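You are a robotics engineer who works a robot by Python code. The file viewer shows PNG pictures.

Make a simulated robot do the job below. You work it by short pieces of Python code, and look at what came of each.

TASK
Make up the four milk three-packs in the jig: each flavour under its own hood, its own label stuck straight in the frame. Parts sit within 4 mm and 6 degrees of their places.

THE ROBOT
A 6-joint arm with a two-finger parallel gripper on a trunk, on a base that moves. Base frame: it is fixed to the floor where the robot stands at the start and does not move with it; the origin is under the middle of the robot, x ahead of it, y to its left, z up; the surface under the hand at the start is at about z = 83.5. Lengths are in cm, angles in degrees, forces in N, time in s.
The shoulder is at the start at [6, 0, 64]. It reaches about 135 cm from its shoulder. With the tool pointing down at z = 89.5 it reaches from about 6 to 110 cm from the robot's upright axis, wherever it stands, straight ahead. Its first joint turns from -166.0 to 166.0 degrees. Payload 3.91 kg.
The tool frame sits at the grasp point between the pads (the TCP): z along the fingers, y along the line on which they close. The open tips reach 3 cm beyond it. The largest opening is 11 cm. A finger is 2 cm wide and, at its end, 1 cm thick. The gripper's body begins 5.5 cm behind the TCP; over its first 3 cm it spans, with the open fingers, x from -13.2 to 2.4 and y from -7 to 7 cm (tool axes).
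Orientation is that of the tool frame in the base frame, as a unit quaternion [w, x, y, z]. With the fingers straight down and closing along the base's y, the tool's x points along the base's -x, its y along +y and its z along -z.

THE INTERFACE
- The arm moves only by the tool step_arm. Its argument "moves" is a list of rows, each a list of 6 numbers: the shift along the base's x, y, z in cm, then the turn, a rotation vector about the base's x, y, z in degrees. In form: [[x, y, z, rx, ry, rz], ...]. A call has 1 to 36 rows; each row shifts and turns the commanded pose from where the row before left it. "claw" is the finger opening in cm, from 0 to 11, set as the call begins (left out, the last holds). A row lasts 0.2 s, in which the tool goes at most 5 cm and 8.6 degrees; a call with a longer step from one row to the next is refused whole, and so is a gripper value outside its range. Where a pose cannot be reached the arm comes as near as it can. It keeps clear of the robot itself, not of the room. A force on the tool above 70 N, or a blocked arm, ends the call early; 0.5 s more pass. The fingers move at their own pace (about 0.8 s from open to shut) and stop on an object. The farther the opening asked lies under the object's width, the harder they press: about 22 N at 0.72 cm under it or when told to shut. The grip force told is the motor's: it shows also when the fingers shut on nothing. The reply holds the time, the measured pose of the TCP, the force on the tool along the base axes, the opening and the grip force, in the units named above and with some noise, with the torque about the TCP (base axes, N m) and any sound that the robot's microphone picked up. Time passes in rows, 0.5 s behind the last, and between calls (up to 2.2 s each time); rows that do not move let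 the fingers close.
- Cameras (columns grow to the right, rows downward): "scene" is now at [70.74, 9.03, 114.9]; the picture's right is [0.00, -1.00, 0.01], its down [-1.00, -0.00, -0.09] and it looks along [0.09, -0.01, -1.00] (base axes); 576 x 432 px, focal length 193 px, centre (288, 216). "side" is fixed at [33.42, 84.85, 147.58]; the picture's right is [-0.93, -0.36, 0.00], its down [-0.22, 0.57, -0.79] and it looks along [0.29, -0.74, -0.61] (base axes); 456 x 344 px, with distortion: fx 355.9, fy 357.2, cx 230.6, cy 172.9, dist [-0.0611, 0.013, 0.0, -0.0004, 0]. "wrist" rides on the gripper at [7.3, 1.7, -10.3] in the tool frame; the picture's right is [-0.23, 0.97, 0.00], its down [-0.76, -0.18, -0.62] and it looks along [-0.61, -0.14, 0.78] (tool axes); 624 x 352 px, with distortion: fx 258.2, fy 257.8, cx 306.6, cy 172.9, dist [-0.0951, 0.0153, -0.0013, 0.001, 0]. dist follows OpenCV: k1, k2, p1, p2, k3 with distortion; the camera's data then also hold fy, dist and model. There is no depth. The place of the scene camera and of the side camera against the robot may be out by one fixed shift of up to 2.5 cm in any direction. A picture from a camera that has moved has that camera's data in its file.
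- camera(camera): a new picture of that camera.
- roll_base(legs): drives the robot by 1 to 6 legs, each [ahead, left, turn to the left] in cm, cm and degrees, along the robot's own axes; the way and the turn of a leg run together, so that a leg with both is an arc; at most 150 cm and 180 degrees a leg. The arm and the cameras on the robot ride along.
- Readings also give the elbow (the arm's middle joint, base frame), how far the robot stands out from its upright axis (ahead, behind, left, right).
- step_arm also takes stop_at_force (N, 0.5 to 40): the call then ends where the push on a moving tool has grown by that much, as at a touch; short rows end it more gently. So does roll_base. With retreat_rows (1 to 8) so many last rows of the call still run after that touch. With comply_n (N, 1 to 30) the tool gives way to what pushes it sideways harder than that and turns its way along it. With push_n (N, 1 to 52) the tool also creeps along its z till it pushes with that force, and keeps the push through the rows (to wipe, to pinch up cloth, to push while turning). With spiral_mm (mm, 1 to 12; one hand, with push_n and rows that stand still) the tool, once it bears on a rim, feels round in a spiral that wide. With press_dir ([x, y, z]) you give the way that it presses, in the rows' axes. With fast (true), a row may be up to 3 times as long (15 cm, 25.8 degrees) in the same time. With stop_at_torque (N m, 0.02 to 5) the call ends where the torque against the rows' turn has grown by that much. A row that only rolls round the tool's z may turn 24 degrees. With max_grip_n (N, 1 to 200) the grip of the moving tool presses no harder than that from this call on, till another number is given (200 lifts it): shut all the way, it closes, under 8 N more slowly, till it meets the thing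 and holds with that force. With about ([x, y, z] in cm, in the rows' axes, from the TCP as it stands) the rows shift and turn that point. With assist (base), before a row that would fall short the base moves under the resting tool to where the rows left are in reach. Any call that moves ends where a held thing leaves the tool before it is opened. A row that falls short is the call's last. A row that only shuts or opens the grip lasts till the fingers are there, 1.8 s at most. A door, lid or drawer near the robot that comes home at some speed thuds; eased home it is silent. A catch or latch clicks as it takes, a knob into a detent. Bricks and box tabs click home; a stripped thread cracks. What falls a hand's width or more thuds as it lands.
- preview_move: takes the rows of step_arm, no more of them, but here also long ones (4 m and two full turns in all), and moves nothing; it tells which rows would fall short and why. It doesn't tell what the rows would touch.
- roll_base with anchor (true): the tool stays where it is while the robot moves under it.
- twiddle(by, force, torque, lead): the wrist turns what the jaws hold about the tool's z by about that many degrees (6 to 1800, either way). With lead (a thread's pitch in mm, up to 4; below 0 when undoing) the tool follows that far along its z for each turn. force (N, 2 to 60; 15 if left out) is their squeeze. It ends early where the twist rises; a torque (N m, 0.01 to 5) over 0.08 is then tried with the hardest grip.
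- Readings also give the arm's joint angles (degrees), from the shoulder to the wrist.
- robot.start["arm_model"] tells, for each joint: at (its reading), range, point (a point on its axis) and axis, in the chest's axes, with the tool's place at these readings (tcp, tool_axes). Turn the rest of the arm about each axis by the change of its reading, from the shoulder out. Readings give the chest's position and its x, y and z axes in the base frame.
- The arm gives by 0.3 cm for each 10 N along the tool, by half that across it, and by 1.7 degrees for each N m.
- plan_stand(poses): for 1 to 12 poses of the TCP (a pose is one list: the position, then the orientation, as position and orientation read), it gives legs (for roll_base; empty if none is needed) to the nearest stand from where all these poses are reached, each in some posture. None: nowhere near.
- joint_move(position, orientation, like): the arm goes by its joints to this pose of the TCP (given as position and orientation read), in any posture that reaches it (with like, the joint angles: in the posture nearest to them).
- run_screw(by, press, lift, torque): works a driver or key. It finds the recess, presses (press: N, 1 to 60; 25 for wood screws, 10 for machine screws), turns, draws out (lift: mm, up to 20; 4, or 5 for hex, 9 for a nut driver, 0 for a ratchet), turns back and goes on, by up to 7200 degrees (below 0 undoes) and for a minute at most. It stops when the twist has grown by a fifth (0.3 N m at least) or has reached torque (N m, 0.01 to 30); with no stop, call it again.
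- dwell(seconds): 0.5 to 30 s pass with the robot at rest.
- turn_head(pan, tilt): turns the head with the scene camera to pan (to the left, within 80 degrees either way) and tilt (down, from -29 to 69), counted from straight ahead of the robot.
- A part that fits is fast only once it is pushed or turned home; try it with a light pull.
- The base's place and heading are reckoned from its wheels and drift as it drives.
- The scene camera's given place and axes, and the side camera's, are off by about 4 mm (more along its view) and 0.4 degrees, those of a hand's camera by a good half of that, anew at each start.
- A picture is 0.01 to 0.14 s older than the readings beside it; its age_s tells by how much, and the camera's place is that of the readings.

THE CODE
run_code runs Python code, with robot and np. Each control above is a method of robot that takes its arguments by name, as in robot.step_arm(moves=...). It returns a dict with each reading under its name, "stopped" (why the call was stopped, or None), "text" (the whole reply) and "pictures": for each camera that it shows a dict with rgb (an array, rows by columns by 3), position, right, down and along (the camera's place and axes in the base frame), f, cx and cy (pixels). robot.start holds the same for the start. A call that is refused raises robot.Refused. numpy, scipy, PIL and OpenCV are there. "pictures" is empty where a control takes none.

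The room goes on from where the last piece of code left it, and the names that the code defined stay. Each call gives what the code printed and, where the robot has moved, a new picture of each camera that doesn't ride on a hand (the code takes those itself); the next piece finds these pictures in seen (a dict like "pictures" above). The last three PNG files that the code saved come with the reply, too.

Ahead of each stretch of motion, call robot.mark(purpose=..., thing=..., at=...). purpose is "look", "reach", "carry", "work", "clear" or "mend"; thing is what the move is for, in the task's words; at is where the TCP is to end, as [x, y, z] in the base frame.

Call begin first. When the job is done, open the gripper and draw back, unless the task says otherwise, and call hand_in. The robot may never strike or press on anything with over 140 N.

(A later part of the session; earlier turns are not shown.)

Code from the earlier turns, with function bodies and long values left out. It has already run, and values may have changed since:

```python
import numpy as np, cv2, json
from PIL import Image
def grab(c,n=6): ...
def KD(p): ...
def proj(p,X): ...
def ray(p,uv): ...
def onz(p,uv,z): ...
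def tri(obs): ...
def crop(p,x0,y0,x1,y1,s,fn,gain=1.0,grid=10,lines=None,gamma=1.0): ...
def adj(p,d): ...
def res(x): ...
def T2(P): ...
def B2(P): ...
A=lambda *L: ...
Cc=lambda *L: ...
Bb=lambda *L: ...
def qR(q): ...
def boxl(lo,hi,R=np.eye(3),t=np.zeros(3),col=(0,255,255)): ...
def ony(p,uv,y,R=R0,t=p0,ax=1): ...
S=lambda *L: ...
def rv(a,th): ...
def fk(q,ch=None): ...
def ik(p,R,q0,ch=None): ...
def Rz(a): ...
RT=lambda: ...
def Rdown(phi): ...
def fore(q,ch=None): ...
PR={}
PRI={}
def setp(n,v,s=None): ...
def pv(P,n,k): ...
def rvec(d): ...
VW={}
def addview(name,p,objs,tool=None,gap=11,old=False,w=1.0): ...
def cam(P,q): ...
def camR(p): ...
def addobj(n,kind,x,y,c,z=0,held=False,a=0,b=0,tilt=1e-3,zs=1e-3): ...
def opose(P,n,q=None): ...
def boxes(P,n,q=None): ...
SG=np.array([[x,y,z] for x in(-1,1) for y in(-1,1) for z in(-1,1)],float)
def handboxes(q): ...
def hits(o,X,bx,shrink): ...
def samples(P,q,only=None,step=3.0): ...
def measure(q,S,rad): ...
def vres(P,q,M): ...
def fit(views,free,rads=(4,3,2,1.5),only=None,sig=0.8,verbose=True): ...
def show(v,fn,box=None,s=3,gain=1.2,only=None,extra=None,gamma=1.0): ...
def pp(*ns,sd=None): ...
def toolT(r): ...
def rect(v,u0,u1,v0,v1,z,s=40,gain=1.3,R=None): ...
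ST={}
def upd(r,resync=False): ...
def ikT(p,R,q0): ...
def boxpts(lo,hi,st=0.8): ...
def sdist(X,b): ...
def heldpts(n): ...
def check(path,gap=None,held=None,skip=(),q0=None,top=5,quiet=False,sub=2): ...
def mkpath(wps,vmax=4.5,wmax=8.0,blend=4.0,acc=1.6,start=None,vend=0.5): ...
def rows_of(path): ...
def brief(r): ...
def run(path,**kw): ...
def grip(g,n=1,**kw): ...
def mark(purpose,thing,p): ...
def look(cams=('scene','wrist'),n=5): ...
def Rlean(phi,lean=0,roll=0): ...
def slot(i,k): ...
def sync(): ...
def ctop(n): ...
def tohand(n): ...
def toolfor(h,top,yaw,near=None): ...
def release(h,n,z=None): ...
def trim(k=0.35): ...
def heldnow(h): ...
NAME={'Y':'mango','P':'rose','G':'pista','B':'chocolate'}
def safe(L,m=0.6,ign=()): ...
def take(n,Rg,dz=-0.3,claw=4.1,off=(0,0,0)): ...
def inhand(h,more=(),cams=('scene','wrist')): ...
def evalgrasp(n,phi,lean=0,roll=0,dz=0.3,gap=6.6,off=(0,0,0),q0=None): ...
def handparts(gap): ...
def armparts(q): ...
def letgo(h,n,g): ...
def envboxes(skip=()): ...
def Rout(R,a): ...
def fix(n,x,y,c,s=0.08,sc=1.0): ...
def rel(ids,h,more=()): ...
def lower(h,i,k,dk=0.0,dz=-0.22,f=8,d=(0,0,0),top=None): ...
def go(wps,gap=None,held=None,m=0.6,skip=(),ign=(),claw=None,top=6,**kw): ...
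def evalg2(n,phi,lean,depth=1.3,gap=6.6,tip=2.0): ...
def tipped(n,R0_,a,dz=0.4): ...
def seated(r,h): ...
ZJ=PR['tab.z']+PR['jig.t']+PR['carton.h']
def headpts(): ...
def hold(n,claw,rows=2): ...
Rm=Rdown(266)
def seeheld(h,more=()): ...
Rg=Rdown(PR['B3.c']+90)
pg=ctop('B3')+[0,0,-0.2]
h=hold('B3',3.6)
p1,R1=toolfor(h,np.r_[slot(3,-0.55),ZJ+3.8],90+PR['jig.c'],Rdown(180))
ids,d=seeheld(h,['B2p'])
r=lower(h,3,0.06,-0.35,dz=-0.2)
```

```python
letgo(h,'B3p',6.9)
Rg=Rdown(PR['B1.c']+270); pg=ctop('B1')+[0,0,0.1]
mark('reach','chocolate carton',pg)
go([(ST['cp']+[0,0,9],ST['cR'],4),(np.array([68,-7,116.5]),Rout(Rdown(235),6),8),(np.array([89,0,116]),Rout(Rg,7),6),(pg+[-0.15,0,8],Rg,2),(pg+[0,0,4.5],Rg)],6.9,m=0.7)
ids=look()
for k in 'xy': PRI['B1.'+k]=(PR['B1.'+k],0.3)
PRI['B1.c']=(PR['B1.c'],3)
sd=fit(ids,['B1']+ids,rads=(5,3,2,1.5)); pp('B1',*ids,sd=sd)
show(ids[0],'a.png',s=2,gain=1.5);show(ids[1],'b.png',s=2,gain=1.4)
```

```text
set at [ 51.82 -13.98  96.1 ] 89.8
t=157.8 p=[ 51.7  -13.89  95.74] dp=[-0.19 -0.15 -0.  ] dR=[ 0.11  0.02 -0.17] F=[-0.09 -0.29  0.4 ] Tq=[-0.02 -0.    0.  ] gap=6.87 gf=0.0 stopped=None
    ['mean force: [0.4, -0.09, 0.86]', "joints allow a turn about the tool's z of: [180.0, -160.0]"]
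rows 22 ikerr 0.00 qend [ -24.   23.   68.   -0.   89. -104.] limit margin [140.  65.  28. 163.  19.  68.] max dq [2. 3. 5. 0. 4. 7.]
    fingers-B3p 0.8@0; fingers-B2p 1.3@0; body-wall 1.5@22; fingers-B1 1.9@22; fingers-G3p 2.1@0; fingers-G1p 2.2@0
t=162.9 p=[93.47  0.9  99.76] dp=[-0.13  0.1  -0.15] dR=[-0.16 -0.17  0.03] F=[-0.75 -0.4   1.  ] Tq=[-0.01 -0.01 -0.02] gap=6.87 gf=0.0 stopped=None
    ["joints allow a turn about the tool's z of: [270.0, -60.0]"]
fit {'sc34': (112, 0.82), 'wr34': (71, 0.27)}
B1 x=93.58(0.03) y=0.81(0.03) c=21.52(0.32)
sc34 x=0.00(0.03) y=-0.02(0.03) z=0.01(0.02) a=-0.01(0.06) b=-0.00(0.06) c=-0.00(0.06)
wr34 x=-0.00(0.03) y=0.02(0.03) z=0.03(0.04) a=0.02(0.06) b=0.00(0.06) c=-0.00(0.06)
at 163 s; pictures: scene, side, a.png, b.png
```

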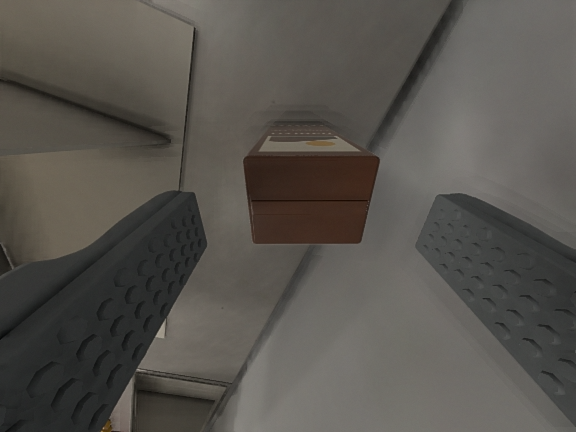

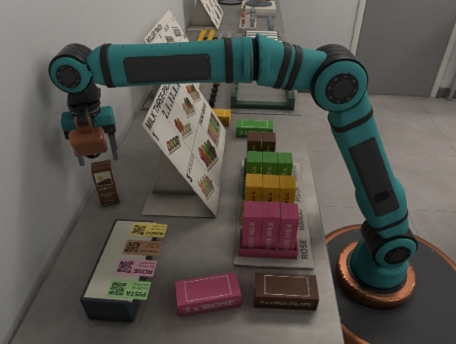

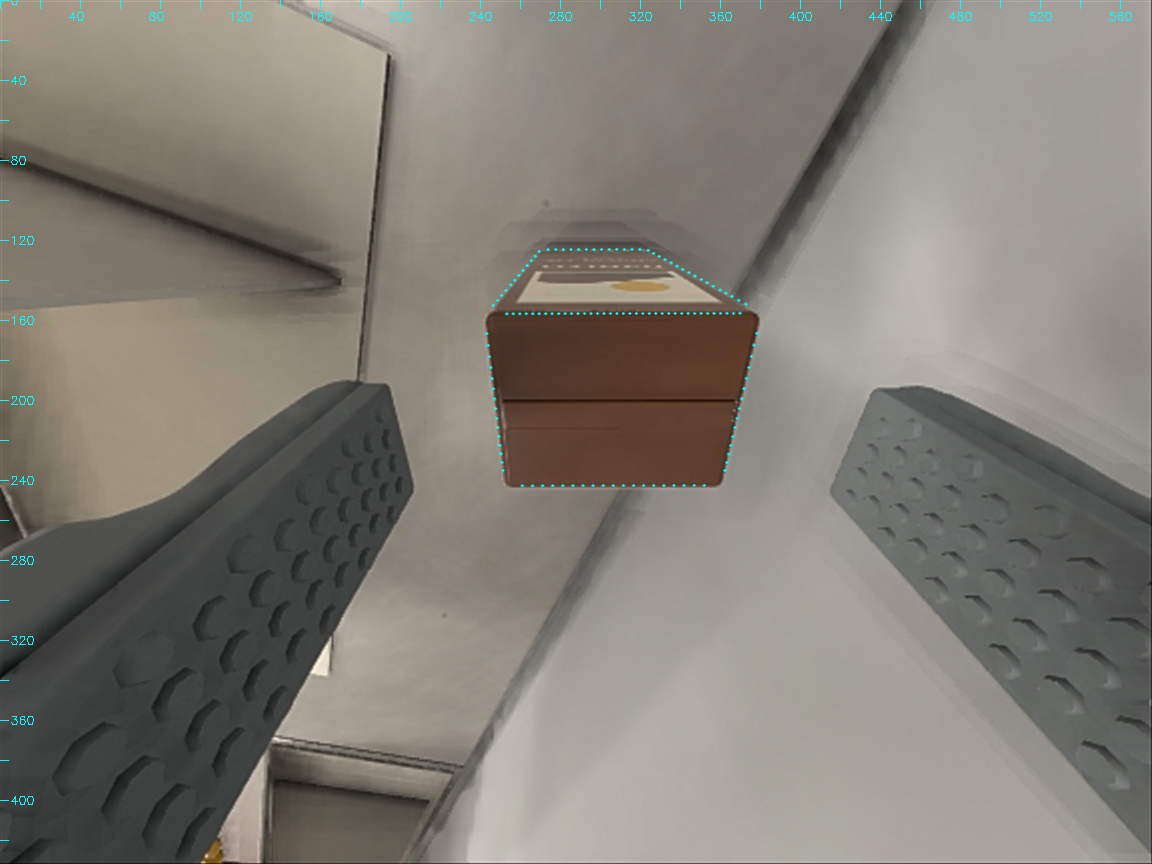

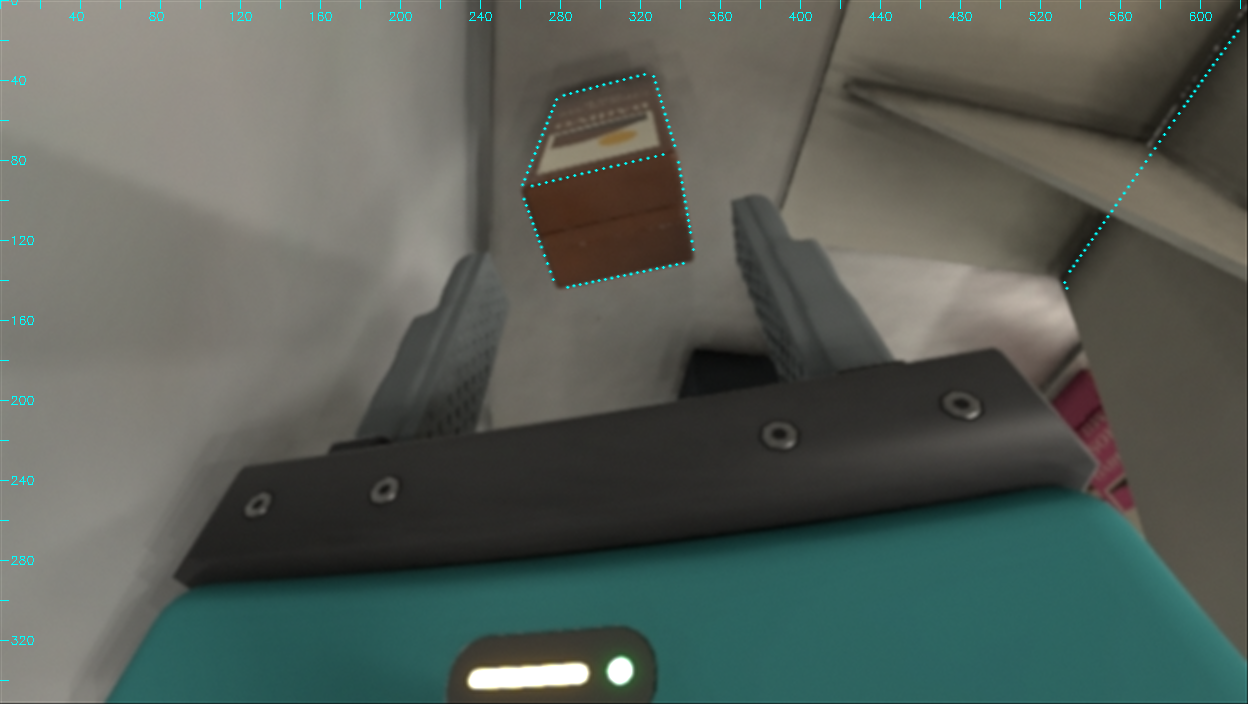

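```python
Rg=Rdown(PR['B1.c']+270); pg=ctop('B1')+[0,0,0.1]
go([(pg,Rg)],6.9,m=0.5)
h=hold('B1',3.6); nom=pv(PR,h,'xyzabc')
p1,R1=toolfor(h,np.r_[slot(3,-4.4),ZJ+3.8],90+PR['jig.c'],Rdown(180))
mark('carry','chocolate carton',p1-[0,0,3.8])
go([(ST['cp']+[-0.4,0,6],ST['cR'],3),(np.array([88.5,-0.5,117]),Rout(Rdown(280),9),5),(np.array([84,-2.5,125.3]),Rout(Rdown(266),15),3),(np.array([73,-6,125.3]),Rout(Rdown(240),10),4),(np.r_[p1[:2]+[-0.8,0],112],R1,3.5),(p1,R1)],4.8,held=h,m=0.4,vmax=4.0,acc=1.0)
ids,d=seeheld(h,['B3p','B2p']); print(nom)
```

```text
rows 4 ikerr 0.00 qend [ -24.   23.   73.   -0.   84. -105.] limit margin [140.  95.  66. 164.  26.  67.] max dq [0. 0. 2. 0. 2. 0.]
    fingers-B1 1.1@1.5; body-wall 1.5@4; forearm-sign 2.0@4; wrist-wall 2.2@4; fingers-wall 2.3@4; flange-wall 3.6@4
t=164.8 p=[93.61  0.77 95.41] dp=[ 0.04 -0.05 -0.  ] dR=[-0.08  0.08 -0.32] F=[ 0.1  -0.35  0.1 ] Tq=[-0.05 -0.02  0.  ] gap=6.87 gf=0.1 stopped=None
    ["joints allow a turn about the tool's z of: [270.0, -60.0]"]
t=165.8 p=[93.63  0.71 95.39] dp=[ 0.04 -0.09 -0.02] dR=[-0.05  0.05 -0.21] F=[0.29 0.96 0.4 ] Tq=[ 0.03 -0.02  0.02] gap=4.77 gf=22.2 stopped=None
    ['mean force: [0.06, 0.58, 0.49]', "joints allow a turn about the tool's z of: [270.0, -60.0]"]
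in hand [-0.11 -0.01 -0.08] 90.3 [0.1  0.05 0.  ]
rows 26 ikerr 0.00 qend [ -9. -23. 118.  -0.  85.  -8.] limit margin [140.  61.  29. 163.  16.  67.] max dq [2. 4. 6. 0. 3. 7.]
    held-B3p 0.7@26; held-jig31 1.2@26; held-jig32 1.3@26; held-jig33 1.3@26; body-wall 1.5@0; fingers-B3p 1.9@26
t=171.6 p=[ 47.41 -13.84 100.02] dp=[ 0.16 -0.08 -0.  ] dR=[-0.37 -0.23  0.28] F=[-0.59 -0.55 -2.2 ] Tq=[-0.02 -0.01  0.03] gap=4.77 gf=22.3 stopped=None
    ["joints allow a turn about the tool's z of: [180.0, -160.0]"]
fit {'sc35': (228, 0.31), 'wr35': (230, 0.19)}
B1h x=0.16 y=-0.01 c=89.93 z=-0.01 a=-0.03 b=0.01
B3p x=51.73 y=-13.86 c=89.65 z=0.83
B2p x=55.65 y=-13.90 c=90.27 z=0.83
jig seen off by [ 0.02 -0.05  0.01]
held top [ 47.24 -13.83 100.01] bottom [ 47.28 -13.9   88.16] yaw -89.8
[-0.11  0.   -0.08  0.    0.05 90.  ]
at 172 s; pictures: scene, side, a.png
```

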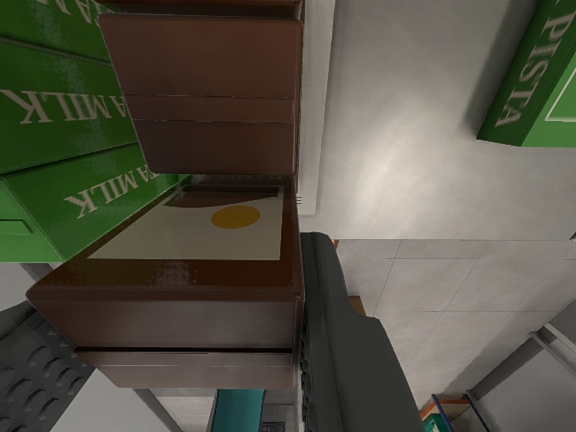

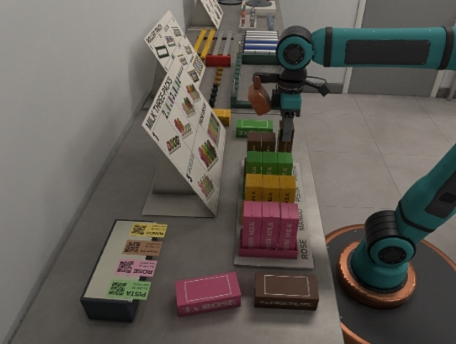

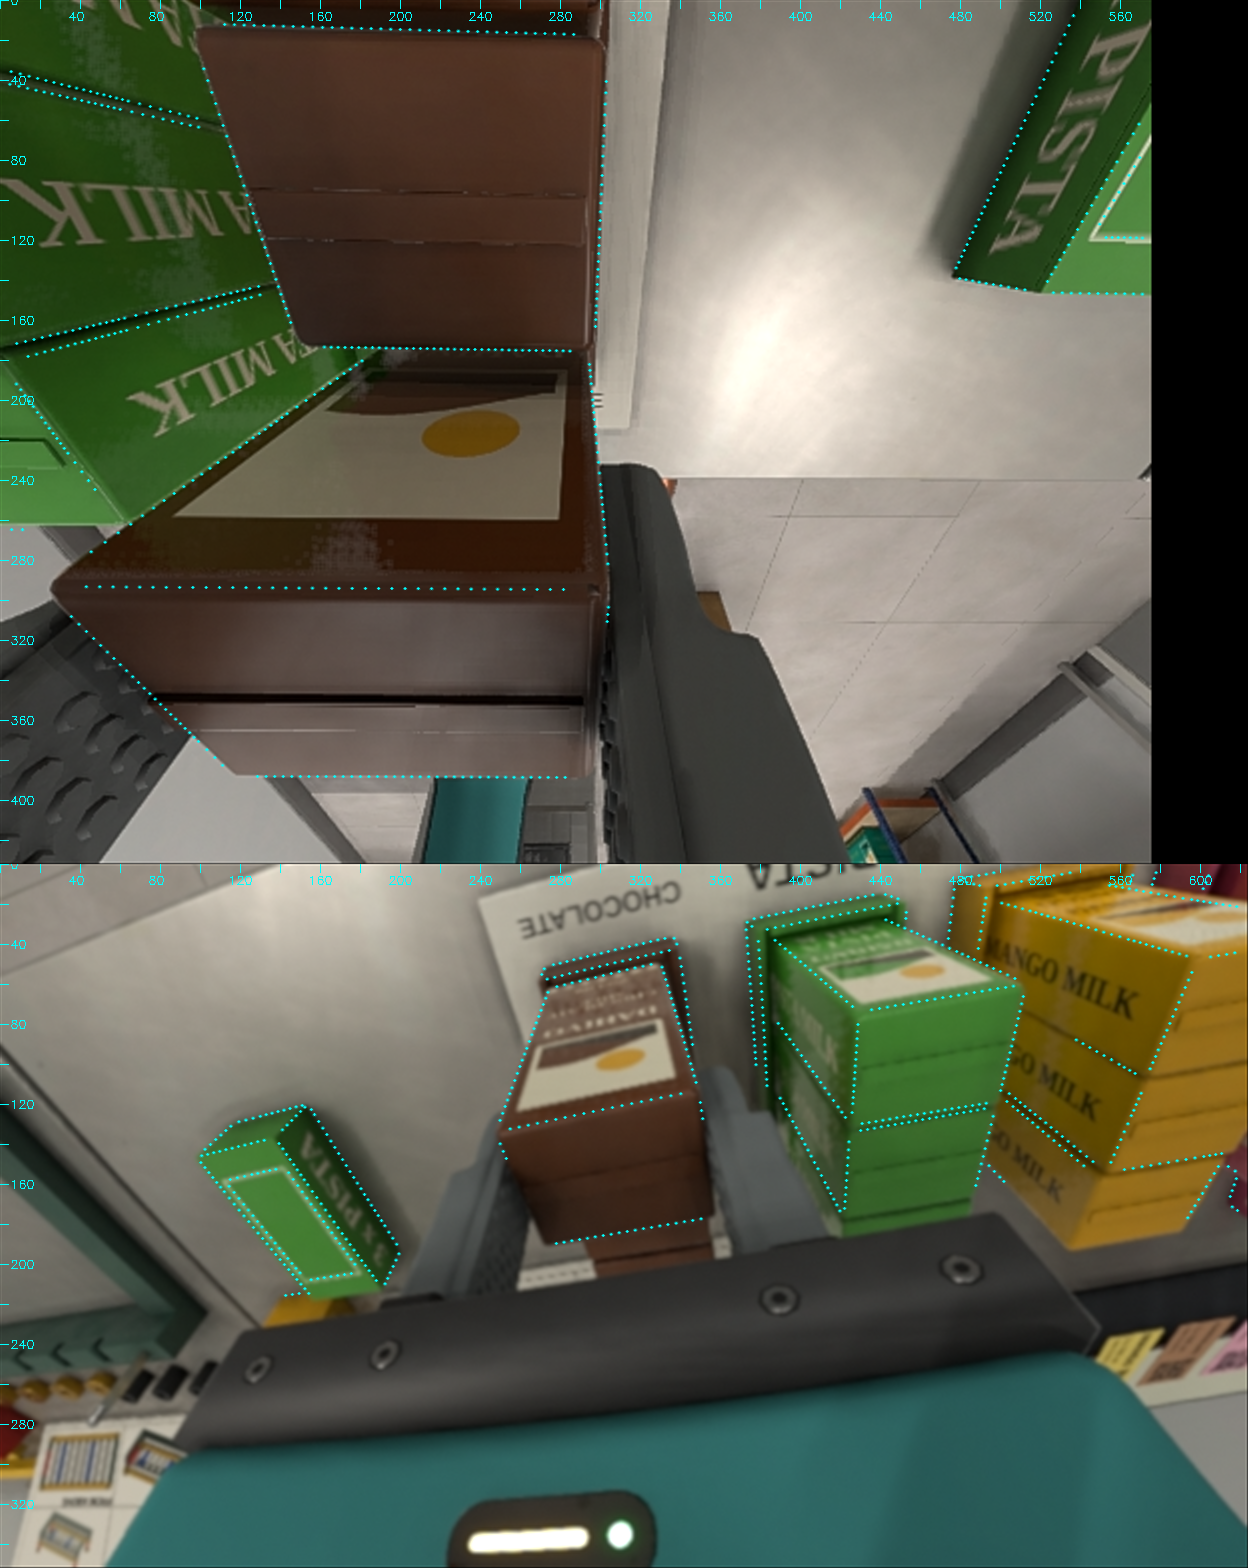

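```python
r=lower(h,3,-3.87,-0.04,d=d,dz=-0.2); seated(r,h)
```

```text
t=173.7 p=[ 47.87 -13.84  96.08] dp=[-0.21 -0.02  0.13] dR=[ 0.17  0.09 -0.01] F=[-0.47  1.19  0.8 ] Tq=[ 0.1   0.01 -0.01] gap=4.77 gf=22.1 stopped=None
    ["joints allow a turn about the tool's z of: [180.0, -160.0]"]
held top [ 47.71 -13.83  96.07] bottom [ 47.69 -13.79  84.22] yaw -90.0
target [ 47.89 -13.76] 96.14418824898236
at 174 s; pictures: scene, side
```

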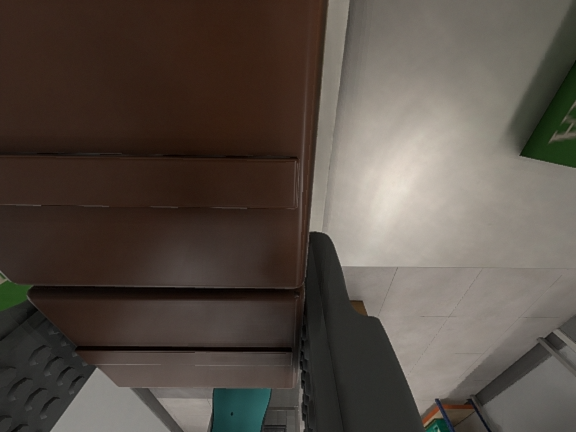

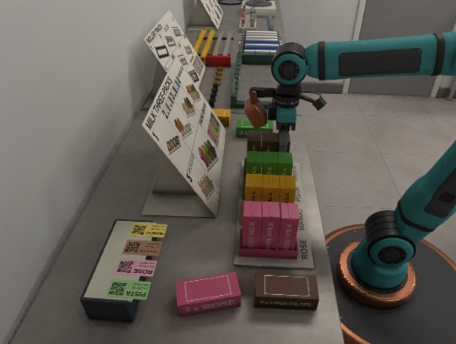

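```python
letgo(h,'B1p',7.8)
Rg=Rdown(PR['HG.c']+180); pg=ctop('HG')+[0,0,0.3]
mark('reach','pista hood',pg)
go([(ST['cp']+[0,0,7],ST['cR'],3),(pg+[-1,2,15],Rg,4),(pg+[0,0,6],Rg)],7.8,m=0.7)
ids=look(('scene','wrist','side'))
for n in('HG','HY'):
    for k in 'xy': PRI[n+'.'+k]=(PR[n+'.'+k],0.3)
sd=fit(ids[:2]+['sc26','wr26','sc35','wr35','sc33','wr33'],['HG','HY']+ids[:2],rads=(3,2,1.5),only=['HG','HY','jig','sign']); pp('HG','HY',*ids[:2],sd=sd)
show(ids[0],'a.png',s=2);show(ids[1],'b.png',s=2);show(ids[2],'c.png',(210,100,330,280),7)
```

```text
set at [ 47.71 -13.83  96.07] -90.0
t=175.0 p=[ 48.02 -13.96  95.86] dp=[-0.05 -0.14 -0.09] dR=[ 0.18  0.2  -0.01] F=[-0.03 -0.1  -0.3 ] Tq=[0.   0.   0.01] gap=7.78 gf=0.1 stopped=None
    ['mean force: [-0.02, 0.25, 0.42]', "joints allow a turn about the tool's z of: [180.0, -160.0]"]
rows 11 ikerr 0.00 qend [ 15.  -7. 112.   0.  75. -32.] limit margin [149.  61.  25. 164.  27. 140.] max dq [5. 3. 4. 0. 4. 5.]
    fingers-B1p 1.5@1.5; fingers-B3p 1.7@0; fingers-G2p 1.8@0; fingers-G3p 1.8@0; head-B3p 2.7@0; head-B2p 2.8@0
t=177.9 p=[ 55.49 -35.82  93.52] dp=[-0.06  0.13 -0.11] dR=[0.   0.   0.13] F=[ 0.17 -0.47  0.  ] Tq=[0.   0.01 0.  ] gap=7.78 gf=0.1 stopped=None
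    ["joints allow a turn about the tool's z of: [200.0, -140.0]"]
fit {'sc36': (290, 0.23), 'wr36': (327, 0.15), 'sc26': (159, 0.16), 'wr26': (182, 0.18), 'sc35': (92, 0.36), 'wr35': (321, 0.48), 'sc33': (145, 0.34), 'wr33': (288, 0.83)}
HG x=55.55(0.01) y=-35.97(0.01) c=-0.08(0.08)
HY x=70.52(0.01) y=-43.08(0.01) c=-0.66(0.12)
sc36 x=0.02(0.01) y=-0.01(0.01) z=0.03(0.01) a=-0.00(0.05) b=0.01(0.06) c=0.00(0.06)
wr36 x=-0.07(0.02) y=0.06(0.02) z=0.04(0.02) a=-0.05(0.05) b=-0.04(0.05) c=-0.02(0.05)
at 178 s; pictures: scene, side, a.png, b.png, c.png
```

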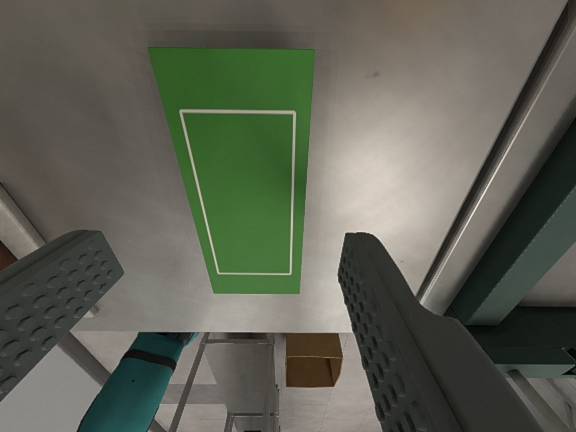

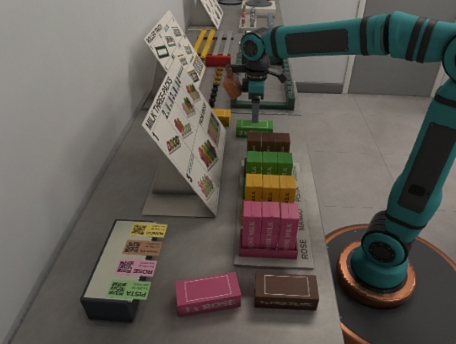

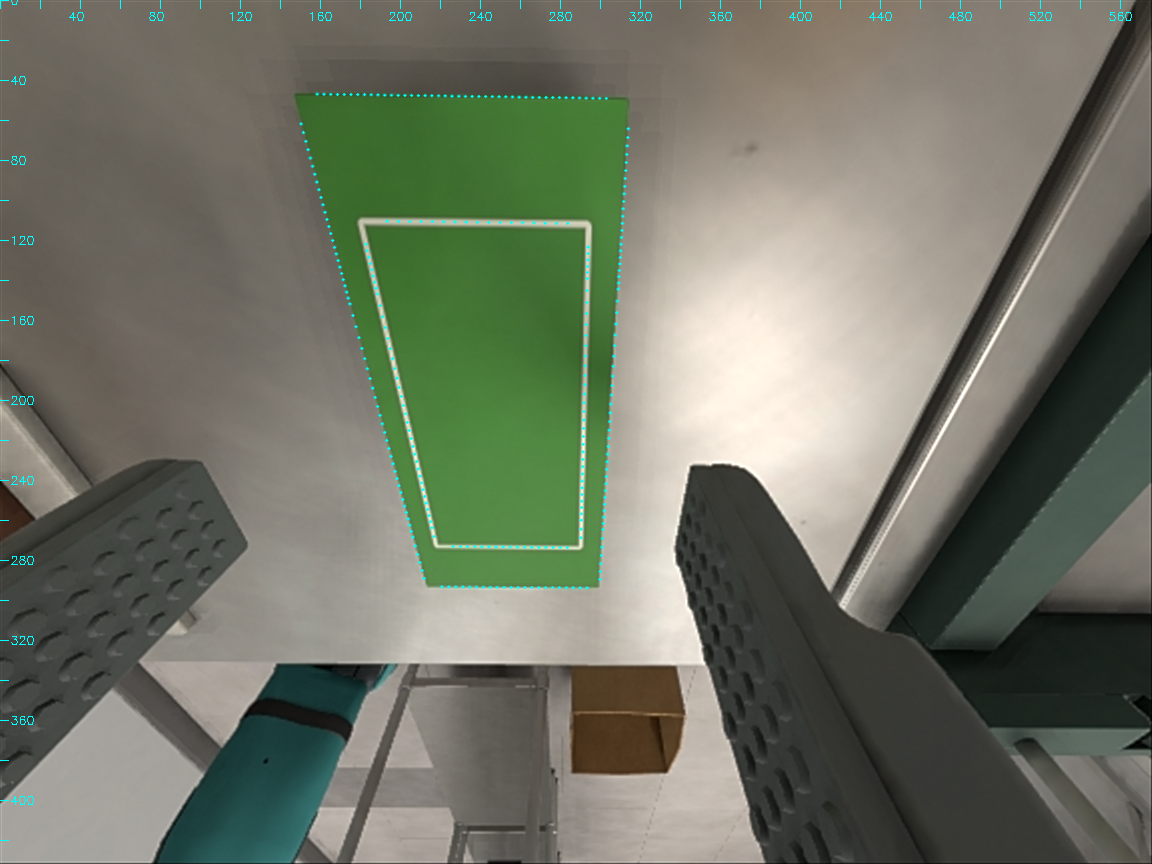

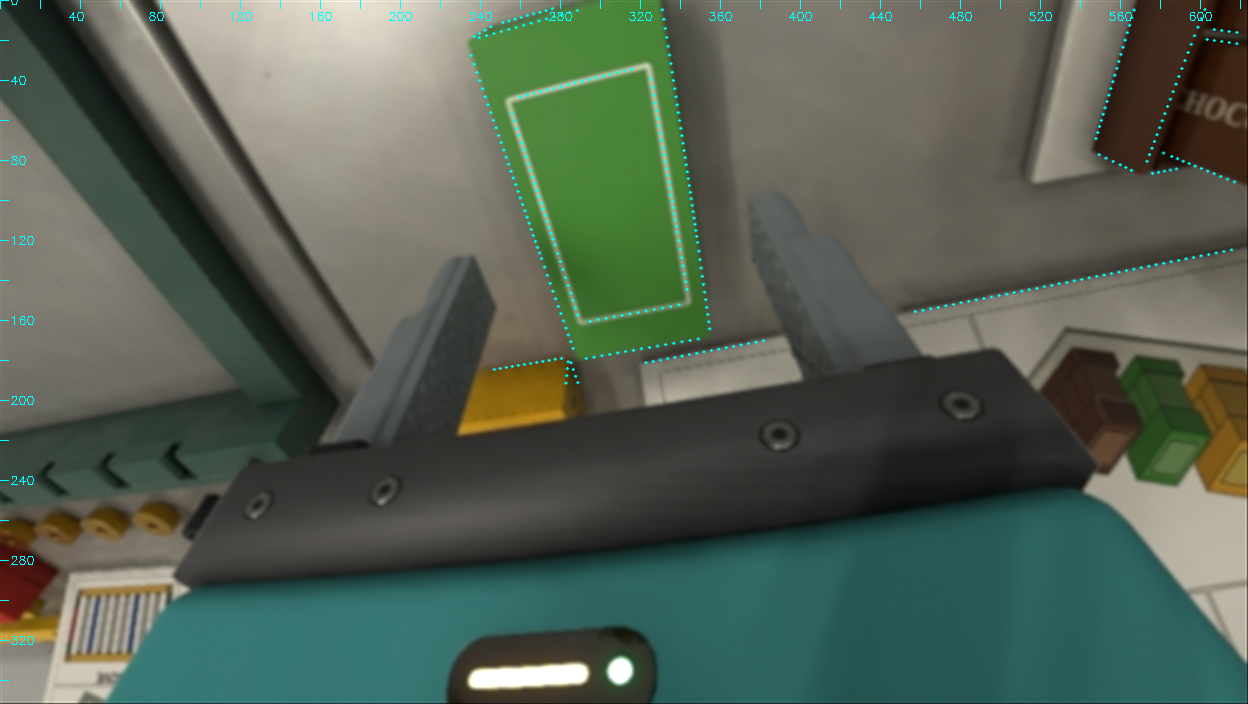

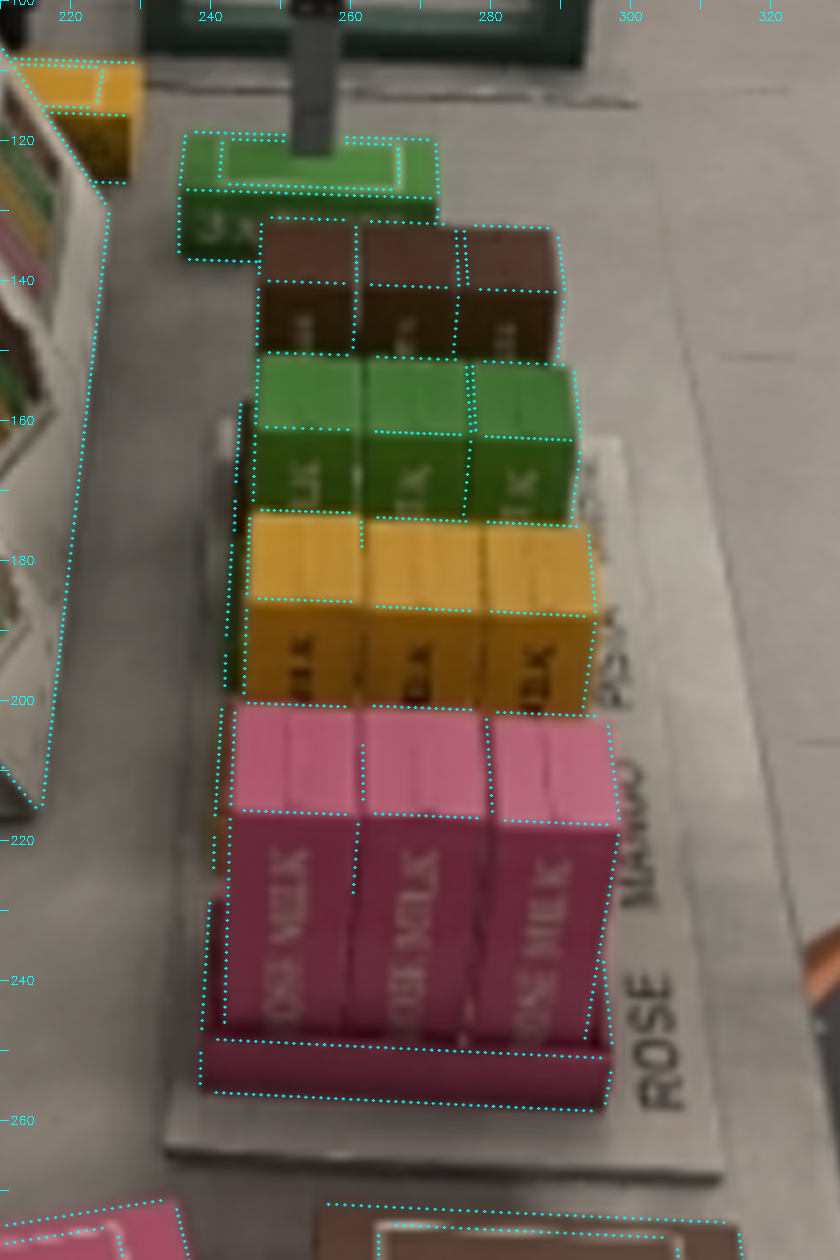

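```python
PACK={0:['P1p','P3p','P2p'],1:['Y2p','Y3p','Y1p'],2:['G2p','G3p','G1p'],3:['B1p','B3p','B2p']}
allc=[n for v in PACK.values() for n in v]
for n in allc:
    for k in 'xy': PRI[n+'.'+k]=(PR[n+'.'+k],0.2)
    PRI[n+'.c']=(90*np.sign(PR[n+'.c']),1.0); PR[n+'.z']=PR['jig.t']
vs=['sc22','wr22','sc25','wr25','sc30','wr30','sc31','sc33','wr33','sc35','wr35','si36']
sd=fit(vs,allc+vs,rads=(4,2.5,1.5),only=allc+['jig','HG','sign'])
def packc(i):
    X=np.vstack([(SG*b[2])@b[0].T+b[1] for n in PACK[i] for b in boxes(PR,n)]); lo,hi=X.min(0),X.max(0); return (lo+hi)/2,hi-lo
for i in PACK: pp(*PACK[i],sd=sd); print(i,packc(i),slot(i,0))
```

```text
fit {'sc22': (499, 0.3), 'wr22': (388, 0.31), 'sc25': (365, 0.25), 'wr25': (629, 0.24), 'sc30': (590, 0.23), 'wr30': (659, 0.25), 'sc31': (371, 0.22), 'sc33': (322, 0.33), 'wr33': (533, 0.18), 'sc35': (300, 0.36), 'wr35': (587, 0.21), 'si36': (438, 0.19)}
P1p x=47.94(0.02) y=14.76(0.03) c=90.13(0.43) z=0.83
P3p x=51.83(0.02) y=14.62(0.01) c=90.56(0.26) z=0.83
P2p x=55.66(0.01) y=14.72(0.01) c=90.20(0.31) z=0.83
0 (array([51.8 , 14.68, 90.22]), array([11.47,  4.91, 11.86])) [51.77 14.72]
Y2p x=47.82(0.01) y=5.26(0.01) c=90.66(0.15) z=0.83
Y3p x=51.61(0.01) y=5.28(0.01) c=89.82(0.20) z=0.83
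Y1p x=55.48(0.01) y=5.13(0.01) c=90.31(0.17) z=0.83
1 (array([51.64,  5.2 , 90.22]), array([11.44,  4.91, 11.86])) [51.77  5.22]
G2p x=47.81(0.01) y=-4.29(0.01) c=-90.17(0.40) z=0.83
G3p x=51.68(0.01) y=-4.32(0.01) c=-89.90(0.12) z=0.83
G1p x=55.55(0.01) y=-4.27(0.01) c=90.18(0.14) z=0.83
2 (array([51.68, -4.3 , 90.22]), array([11.49,  4.81, 11.86])) [51.76 -4.27]
B1p x=47.90(0.09) y=-13.78(0.12) c=-90.10(0.97) z=0.83
B3p x=51.73(0.01) y=-13.81(0.02) c=89.22(0.23) z=0.83
B2p x=55.68(0.01) y=-13.81(0.02) c=90.07(0.21) z=0.83
3 (array([ 51.79, -13.8 ,  90.22]), array([11.53,  4.81, 11.86])) [ 51.76 -13.76]
at 178 s; pictures: none, as the robot has not moved
```

```python
HN={'HG':2,'HY':1,'HP':0,'HB':3}; NAME['H']='hood'
def hname(n): return NAME[n[1]]+' hood'
def hoodpose(h,i,dz):
    c_,_=packc(i); return toolfor(h,np.r_[c_[:2],ZJ+dz],PR['jig.c'],Rdown(180))
pg=ctop('HG')+[0,0,0.3]
go([(pg,Rdown(PR['HG.c']+180))],7.8,m=0.5)
h=hold('HG',5.05)
p1,R1=hoodpose(h,2,3.87+0.9)
mark('carry','pista hood',p1-[0,0,4.6])
go([(ST['cp']+[-0.5,1,15.5],ST['cR'],7),(p1+[0,-1,2],R1,2),(p1,R1)],5.6,held=h,m=0.5,acc=1.2)
ids=look(('scene','wrist','side')); nom=pv(PR,h,'xyzabc')
sd=fit(ids[:2],[h],rads=(8,4,2.5,1.5),only=[h]); pp(h,sd=sd); print(nom); heldnow(h); print(packc(2))
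show(ids[0],'a.png',s=2);show(ids[1],'b.png',s=2);show(ids[2],'c.png',(220,90,330,220),9)
```

```text
rows 4 ikerr 0.00 qend [ 15.  -6. 117.   0.  69. -32.] limit margin [149.  77.  30. 164.  40. 140.] max dq [0. 1. 2. 0. 3. 0.]
    fingers-HG 1.1@2; fingers-table 1.2@4; head-HG 3.2@4; head-HY 4.2@4; head-sign 5.4@4; body-HG 5.8@4
t=179.1 p=[ 55.61 -36.    87.65] dp=[ 0.07 -0.04  0.02] dR=[0.   0.   0.11] F=[ 0.26 -0.18  1.  ] Tq=[ 0.01 -0.    0.01] gap=7.78 gf=0.1 stopped=None
    ["joints allow a turn about the tool's z of: [200.0, -140.0]"]
t=180.1 p=[ 55.42 -36.06  87.67] dp=[-0.15 -0.08  0.04] dR=[0.13 0.1  0.07] F=[-0.29  0.4   0.2 ] Tq=[-0.03  0.03  0.03] gap=5.54 gf=12.9 stopped=None
    ['mean force: [-0.25, 0.11, 0.08]', "joints allow a turn about the tool's z of: [200.0, -140.0]"]
in hand [-0.13 -0.09 -0.34] 179.9 [ 0.13  0.1  -0.  ]
rows 14 ikerr 0.00 qend [-24. -19. 114.   0.  85.   7.] limit margin [140.  65.  30. 164.  27. 140.] max dq [6. 2. 4. 0. 5. 6.]
    held-G1p 0.9@14; held-G3p 0.9@14; held-G2p 0.9@14; fingers-G3p 2.1@14; fingers-G2p 2.3@14; fingers-G1p 2.4@14
t=183.4 p=[ 51.57  -4.36 101.34] dp=[ 0.02 -0.06  0.08] dR=[0.02 0.02 0.05] F=[0.43 0.71 0.5 ] Tq=[ 0.01 -0.01  0.03] gap=5.57 gf=13.4 stopped=None
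    ["joints allow a turn about the tool's z of: [160.0, -170.0]"]
fit {'sc37': (237, 0.61), 'wr37': (143, 0.52)}
HGh x=-0.07(0.00) y=0.00(0.00) c=180.52(0.05) z=-0.37(0.00) a=-0.23(0.13) b=-0.19(0.05)
[ -0.13   0.    -0.34   0.     0.1  180.  ]
held top [ 51.63  -4.36 100.97] bottom [51.61 -4.34 97.1 ] yaw 0.6
(array([51.68, -4.3 , 90.22]), array([11.49,  4.81, 11.86]))
at 183 s; pictures: scene, side, a.png, b.png, c.png
```

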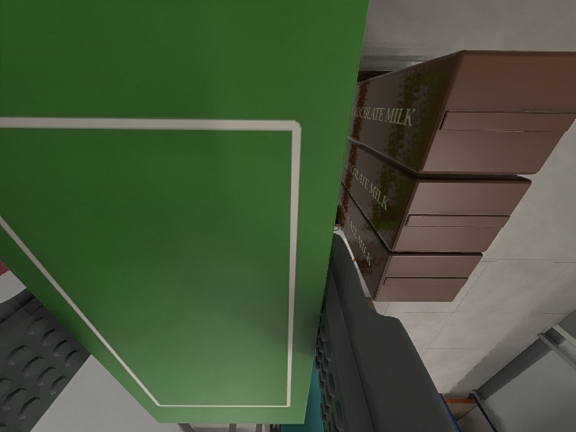

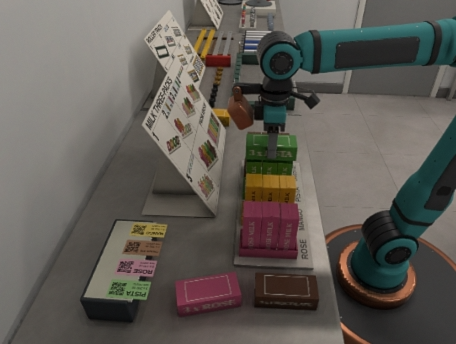

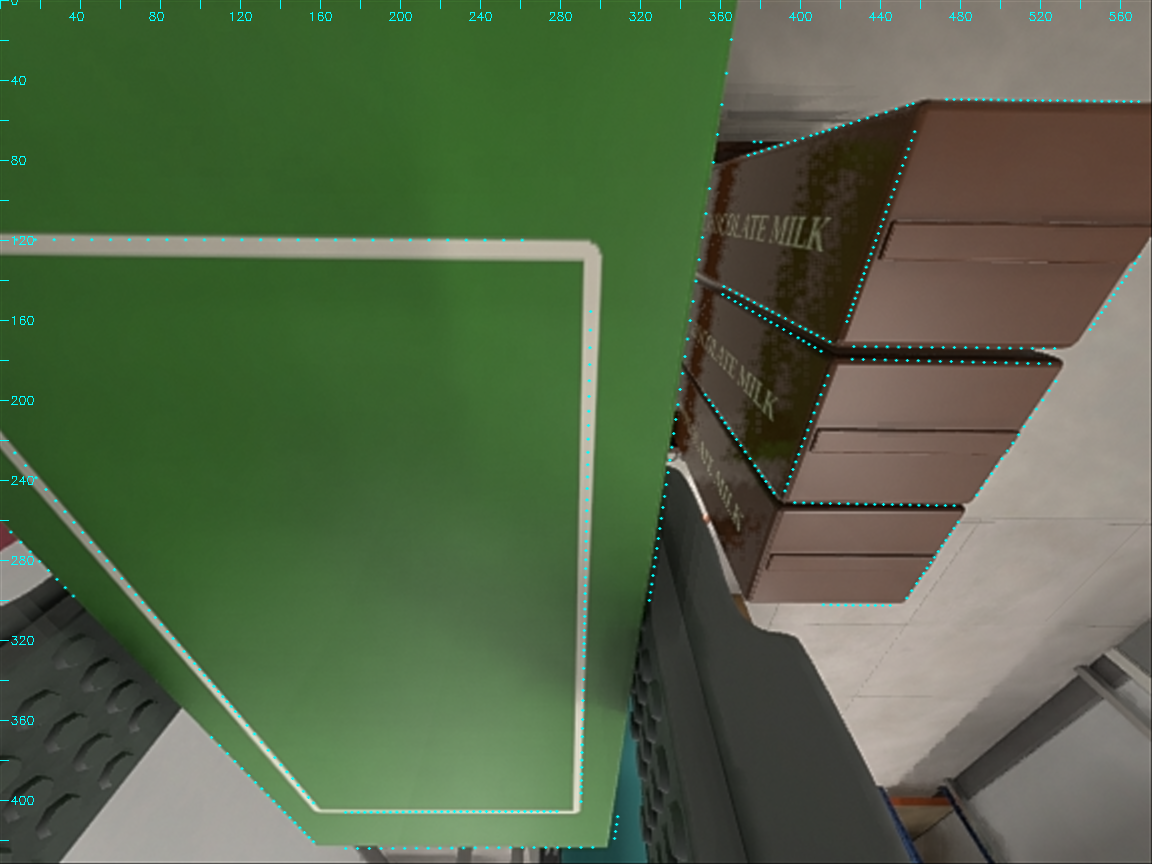

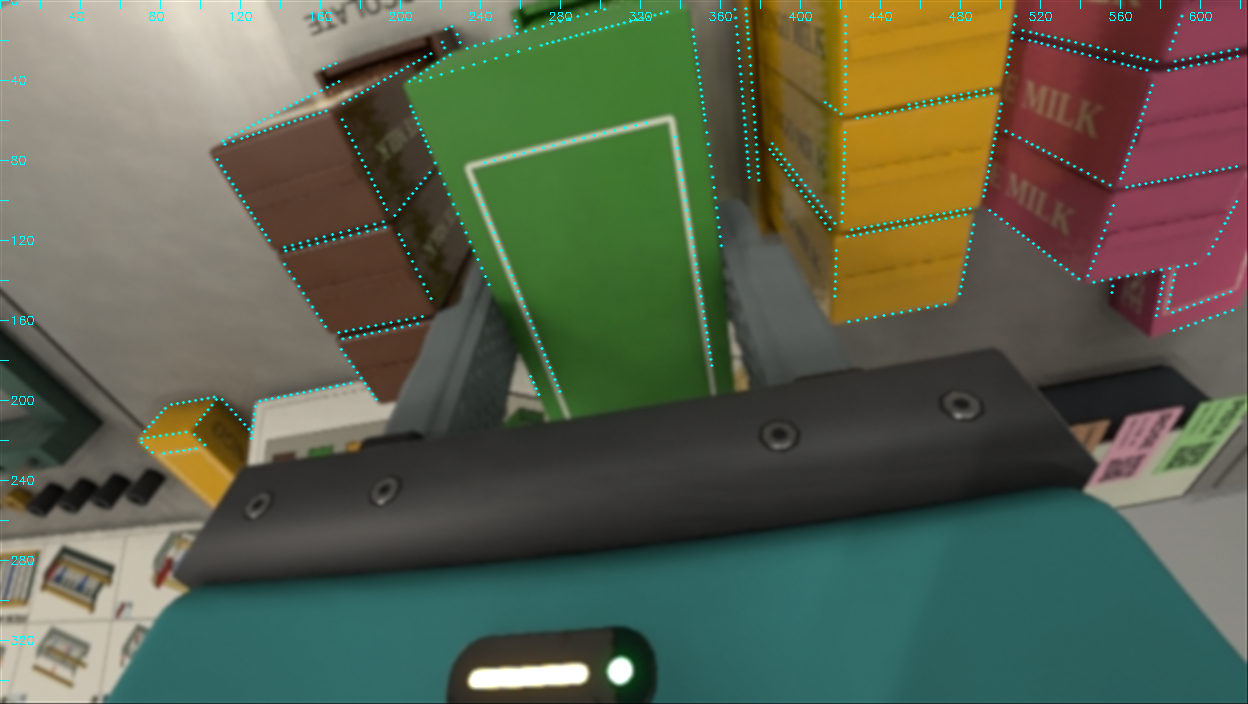

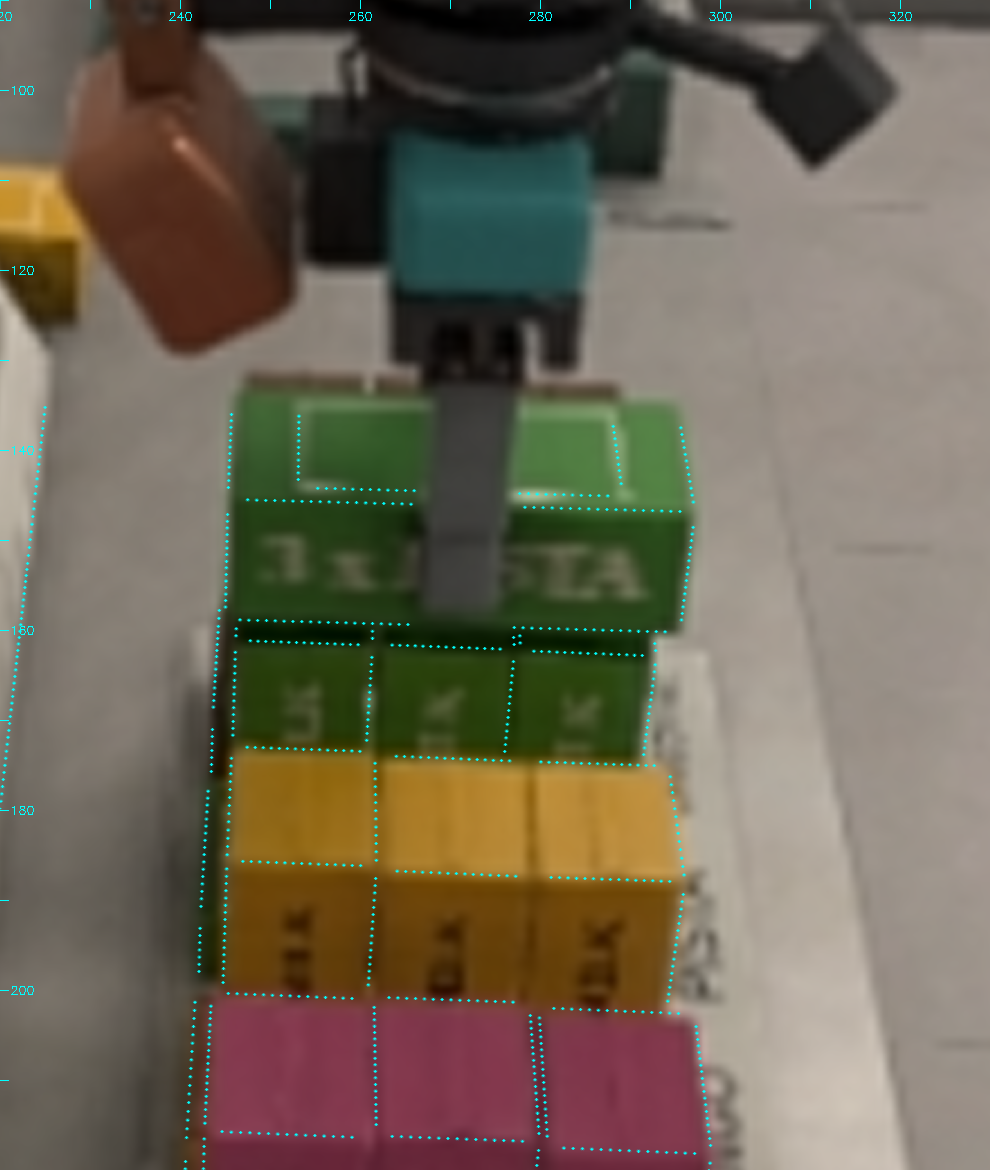

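```python
import dis
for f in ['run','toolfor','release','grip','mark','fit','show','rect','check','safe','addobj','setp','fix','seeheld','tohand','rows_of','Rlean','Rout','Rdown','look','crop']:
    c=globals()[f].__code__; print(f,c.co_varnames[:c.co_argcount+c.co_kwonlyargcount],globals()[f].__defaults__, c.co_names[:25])
print({k:round(v,2) for k,v in PR.items() if k.startswith(('HG','hood','label','jig'))})
print(NAME)
v=look(('scene','wrist','side'))
print(v)
for vv,fn in zip(v,['a.png','b.png','c.png']):
    im=VW[vv]['rgb'] if 'rgb' in VW[vv] else None
    print(VW[vv].keys())
    from PIL import Image
    Image.fromarray(np.asarray(im).astype('uint8')).resize((im.shape[1]*2,im.shape[0]*2),Image.LANCZOS).save(fn)
```

```text
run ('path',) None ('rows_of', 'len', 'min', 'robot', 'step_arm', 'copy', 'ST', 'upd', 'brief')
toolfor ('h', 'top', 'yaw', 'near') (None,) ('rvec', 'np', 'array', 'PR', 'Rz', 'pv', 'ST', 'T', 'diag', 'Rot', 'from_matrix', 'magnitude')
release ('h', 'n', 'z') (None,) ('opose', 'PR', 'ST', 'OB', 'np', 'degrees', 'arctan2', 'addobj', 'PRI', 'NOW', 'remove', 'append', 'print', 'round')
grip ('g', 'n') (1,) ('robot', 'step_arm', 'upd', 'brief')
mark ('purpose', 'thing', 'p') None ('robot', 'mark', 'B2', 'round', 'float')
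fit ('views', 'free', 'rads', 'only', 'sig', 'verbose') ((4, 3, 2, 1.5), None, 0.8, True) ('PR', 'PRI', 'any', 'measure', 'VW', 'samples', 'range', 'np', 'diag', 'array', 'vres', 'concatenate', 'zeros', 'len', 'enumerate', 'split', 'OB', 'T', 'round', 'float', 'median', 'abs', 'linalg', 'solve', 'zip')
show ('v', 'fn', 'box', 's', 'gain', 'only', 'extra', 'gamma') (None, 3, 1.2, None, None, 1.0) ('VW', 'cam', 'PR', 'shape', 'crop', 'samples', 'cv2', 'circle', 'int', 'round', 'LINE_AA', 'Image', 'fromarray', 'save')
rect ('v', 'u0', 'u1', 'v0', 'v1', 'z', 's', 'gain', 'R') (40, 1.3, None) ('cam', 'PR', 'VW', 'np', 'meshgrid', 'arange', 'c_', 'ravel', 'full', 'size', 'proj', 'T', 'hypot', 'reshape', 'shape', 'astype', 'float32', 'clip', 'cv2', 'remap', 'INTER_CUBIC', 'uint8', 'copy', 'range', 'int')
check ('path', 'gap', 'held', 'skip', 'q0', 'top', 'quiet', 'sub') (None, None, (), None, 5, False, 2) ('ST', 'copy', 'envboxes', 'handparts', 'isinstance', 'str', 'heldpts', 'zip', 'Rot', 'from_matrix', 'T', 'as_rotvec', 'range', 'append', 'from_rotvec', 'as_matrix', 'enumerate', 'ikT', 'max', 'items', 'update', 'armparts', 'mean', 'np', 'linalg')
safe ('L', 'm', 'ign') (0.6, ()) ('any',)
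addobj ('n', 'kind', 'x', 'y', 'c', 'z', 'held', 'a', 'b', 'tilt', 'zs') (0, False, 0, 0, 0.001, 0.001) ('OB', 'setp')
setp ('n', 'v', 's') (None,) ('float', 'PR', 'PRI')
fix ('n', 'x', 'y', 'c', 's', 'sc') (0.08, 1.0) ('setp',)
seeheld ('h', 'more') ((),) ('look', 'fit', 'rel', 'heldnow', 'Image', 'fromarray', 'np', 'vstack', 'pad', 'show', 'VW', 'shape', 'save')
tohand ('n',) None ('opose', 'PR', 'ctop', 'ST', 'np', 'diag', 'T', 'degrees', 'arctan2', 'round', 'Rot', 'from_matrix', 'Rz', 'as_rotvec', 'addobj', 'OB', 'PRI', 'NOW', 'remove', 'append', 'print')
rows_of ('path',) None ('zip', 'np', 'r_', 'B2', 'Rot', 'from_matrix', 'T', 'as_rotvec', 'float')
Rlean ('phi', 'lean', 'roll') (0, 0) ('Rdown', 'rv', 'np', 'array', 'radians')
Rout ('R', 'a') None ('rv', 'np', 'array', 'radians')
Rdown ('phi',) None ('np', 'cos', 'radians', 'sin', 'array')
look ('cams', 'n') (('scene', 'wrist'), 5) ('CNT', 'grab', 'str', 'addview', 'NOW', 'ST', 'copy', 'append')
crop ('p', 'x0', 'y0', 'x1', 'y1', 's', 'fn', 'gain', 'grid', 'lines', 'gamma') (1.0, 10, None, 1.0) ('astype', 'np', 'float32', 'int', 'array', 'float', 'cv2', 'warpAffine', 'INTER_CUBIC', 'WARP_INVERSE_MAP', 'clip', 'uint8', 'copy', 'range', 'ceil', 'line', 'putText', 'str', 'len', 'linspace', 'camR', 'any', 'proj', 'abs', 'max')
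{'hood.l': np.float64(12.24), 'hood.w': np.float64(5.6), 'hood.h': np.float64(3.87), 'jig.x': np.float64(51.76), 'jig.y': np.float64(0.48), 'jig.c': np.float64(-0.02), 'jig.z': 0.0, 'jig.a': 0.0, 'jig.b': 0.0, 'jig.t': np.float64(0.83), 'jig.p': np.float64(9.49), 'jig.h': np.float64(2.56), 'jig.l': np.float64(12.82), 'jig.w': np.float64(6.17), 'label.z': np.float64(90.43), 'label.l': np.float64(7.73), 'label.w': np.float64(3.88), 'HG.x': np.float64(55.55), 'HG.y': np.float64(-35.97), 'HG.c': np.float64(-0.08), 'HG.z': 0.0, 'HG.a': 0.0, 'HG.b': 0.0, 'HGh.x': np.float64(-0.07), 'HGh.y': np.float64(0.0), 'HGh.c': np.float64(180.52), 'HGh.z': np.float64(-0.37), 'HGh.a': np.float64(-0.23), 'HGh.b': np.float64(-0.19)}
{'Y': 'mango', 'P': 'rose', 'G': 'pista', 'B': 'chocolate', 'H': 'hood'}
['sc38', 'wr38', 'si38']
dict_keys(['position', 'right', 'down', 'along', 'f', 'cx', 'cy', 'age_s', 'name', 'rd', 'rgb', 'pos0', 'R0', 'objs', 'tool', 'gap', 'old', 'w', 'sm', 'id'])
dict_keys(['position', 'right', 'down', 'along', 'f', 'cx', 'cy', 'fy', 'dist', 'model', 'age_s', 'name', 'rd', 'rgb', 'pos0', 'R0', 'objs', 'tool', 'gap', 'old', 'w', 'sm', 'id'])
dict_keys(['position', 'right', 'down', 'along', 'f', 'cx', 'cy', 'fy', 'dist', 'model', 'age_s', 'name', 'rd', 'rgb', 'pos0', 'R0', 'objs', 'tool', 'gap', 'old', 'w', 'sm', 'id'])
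at 183 s; pictures: a.png, b.png, c.png
```

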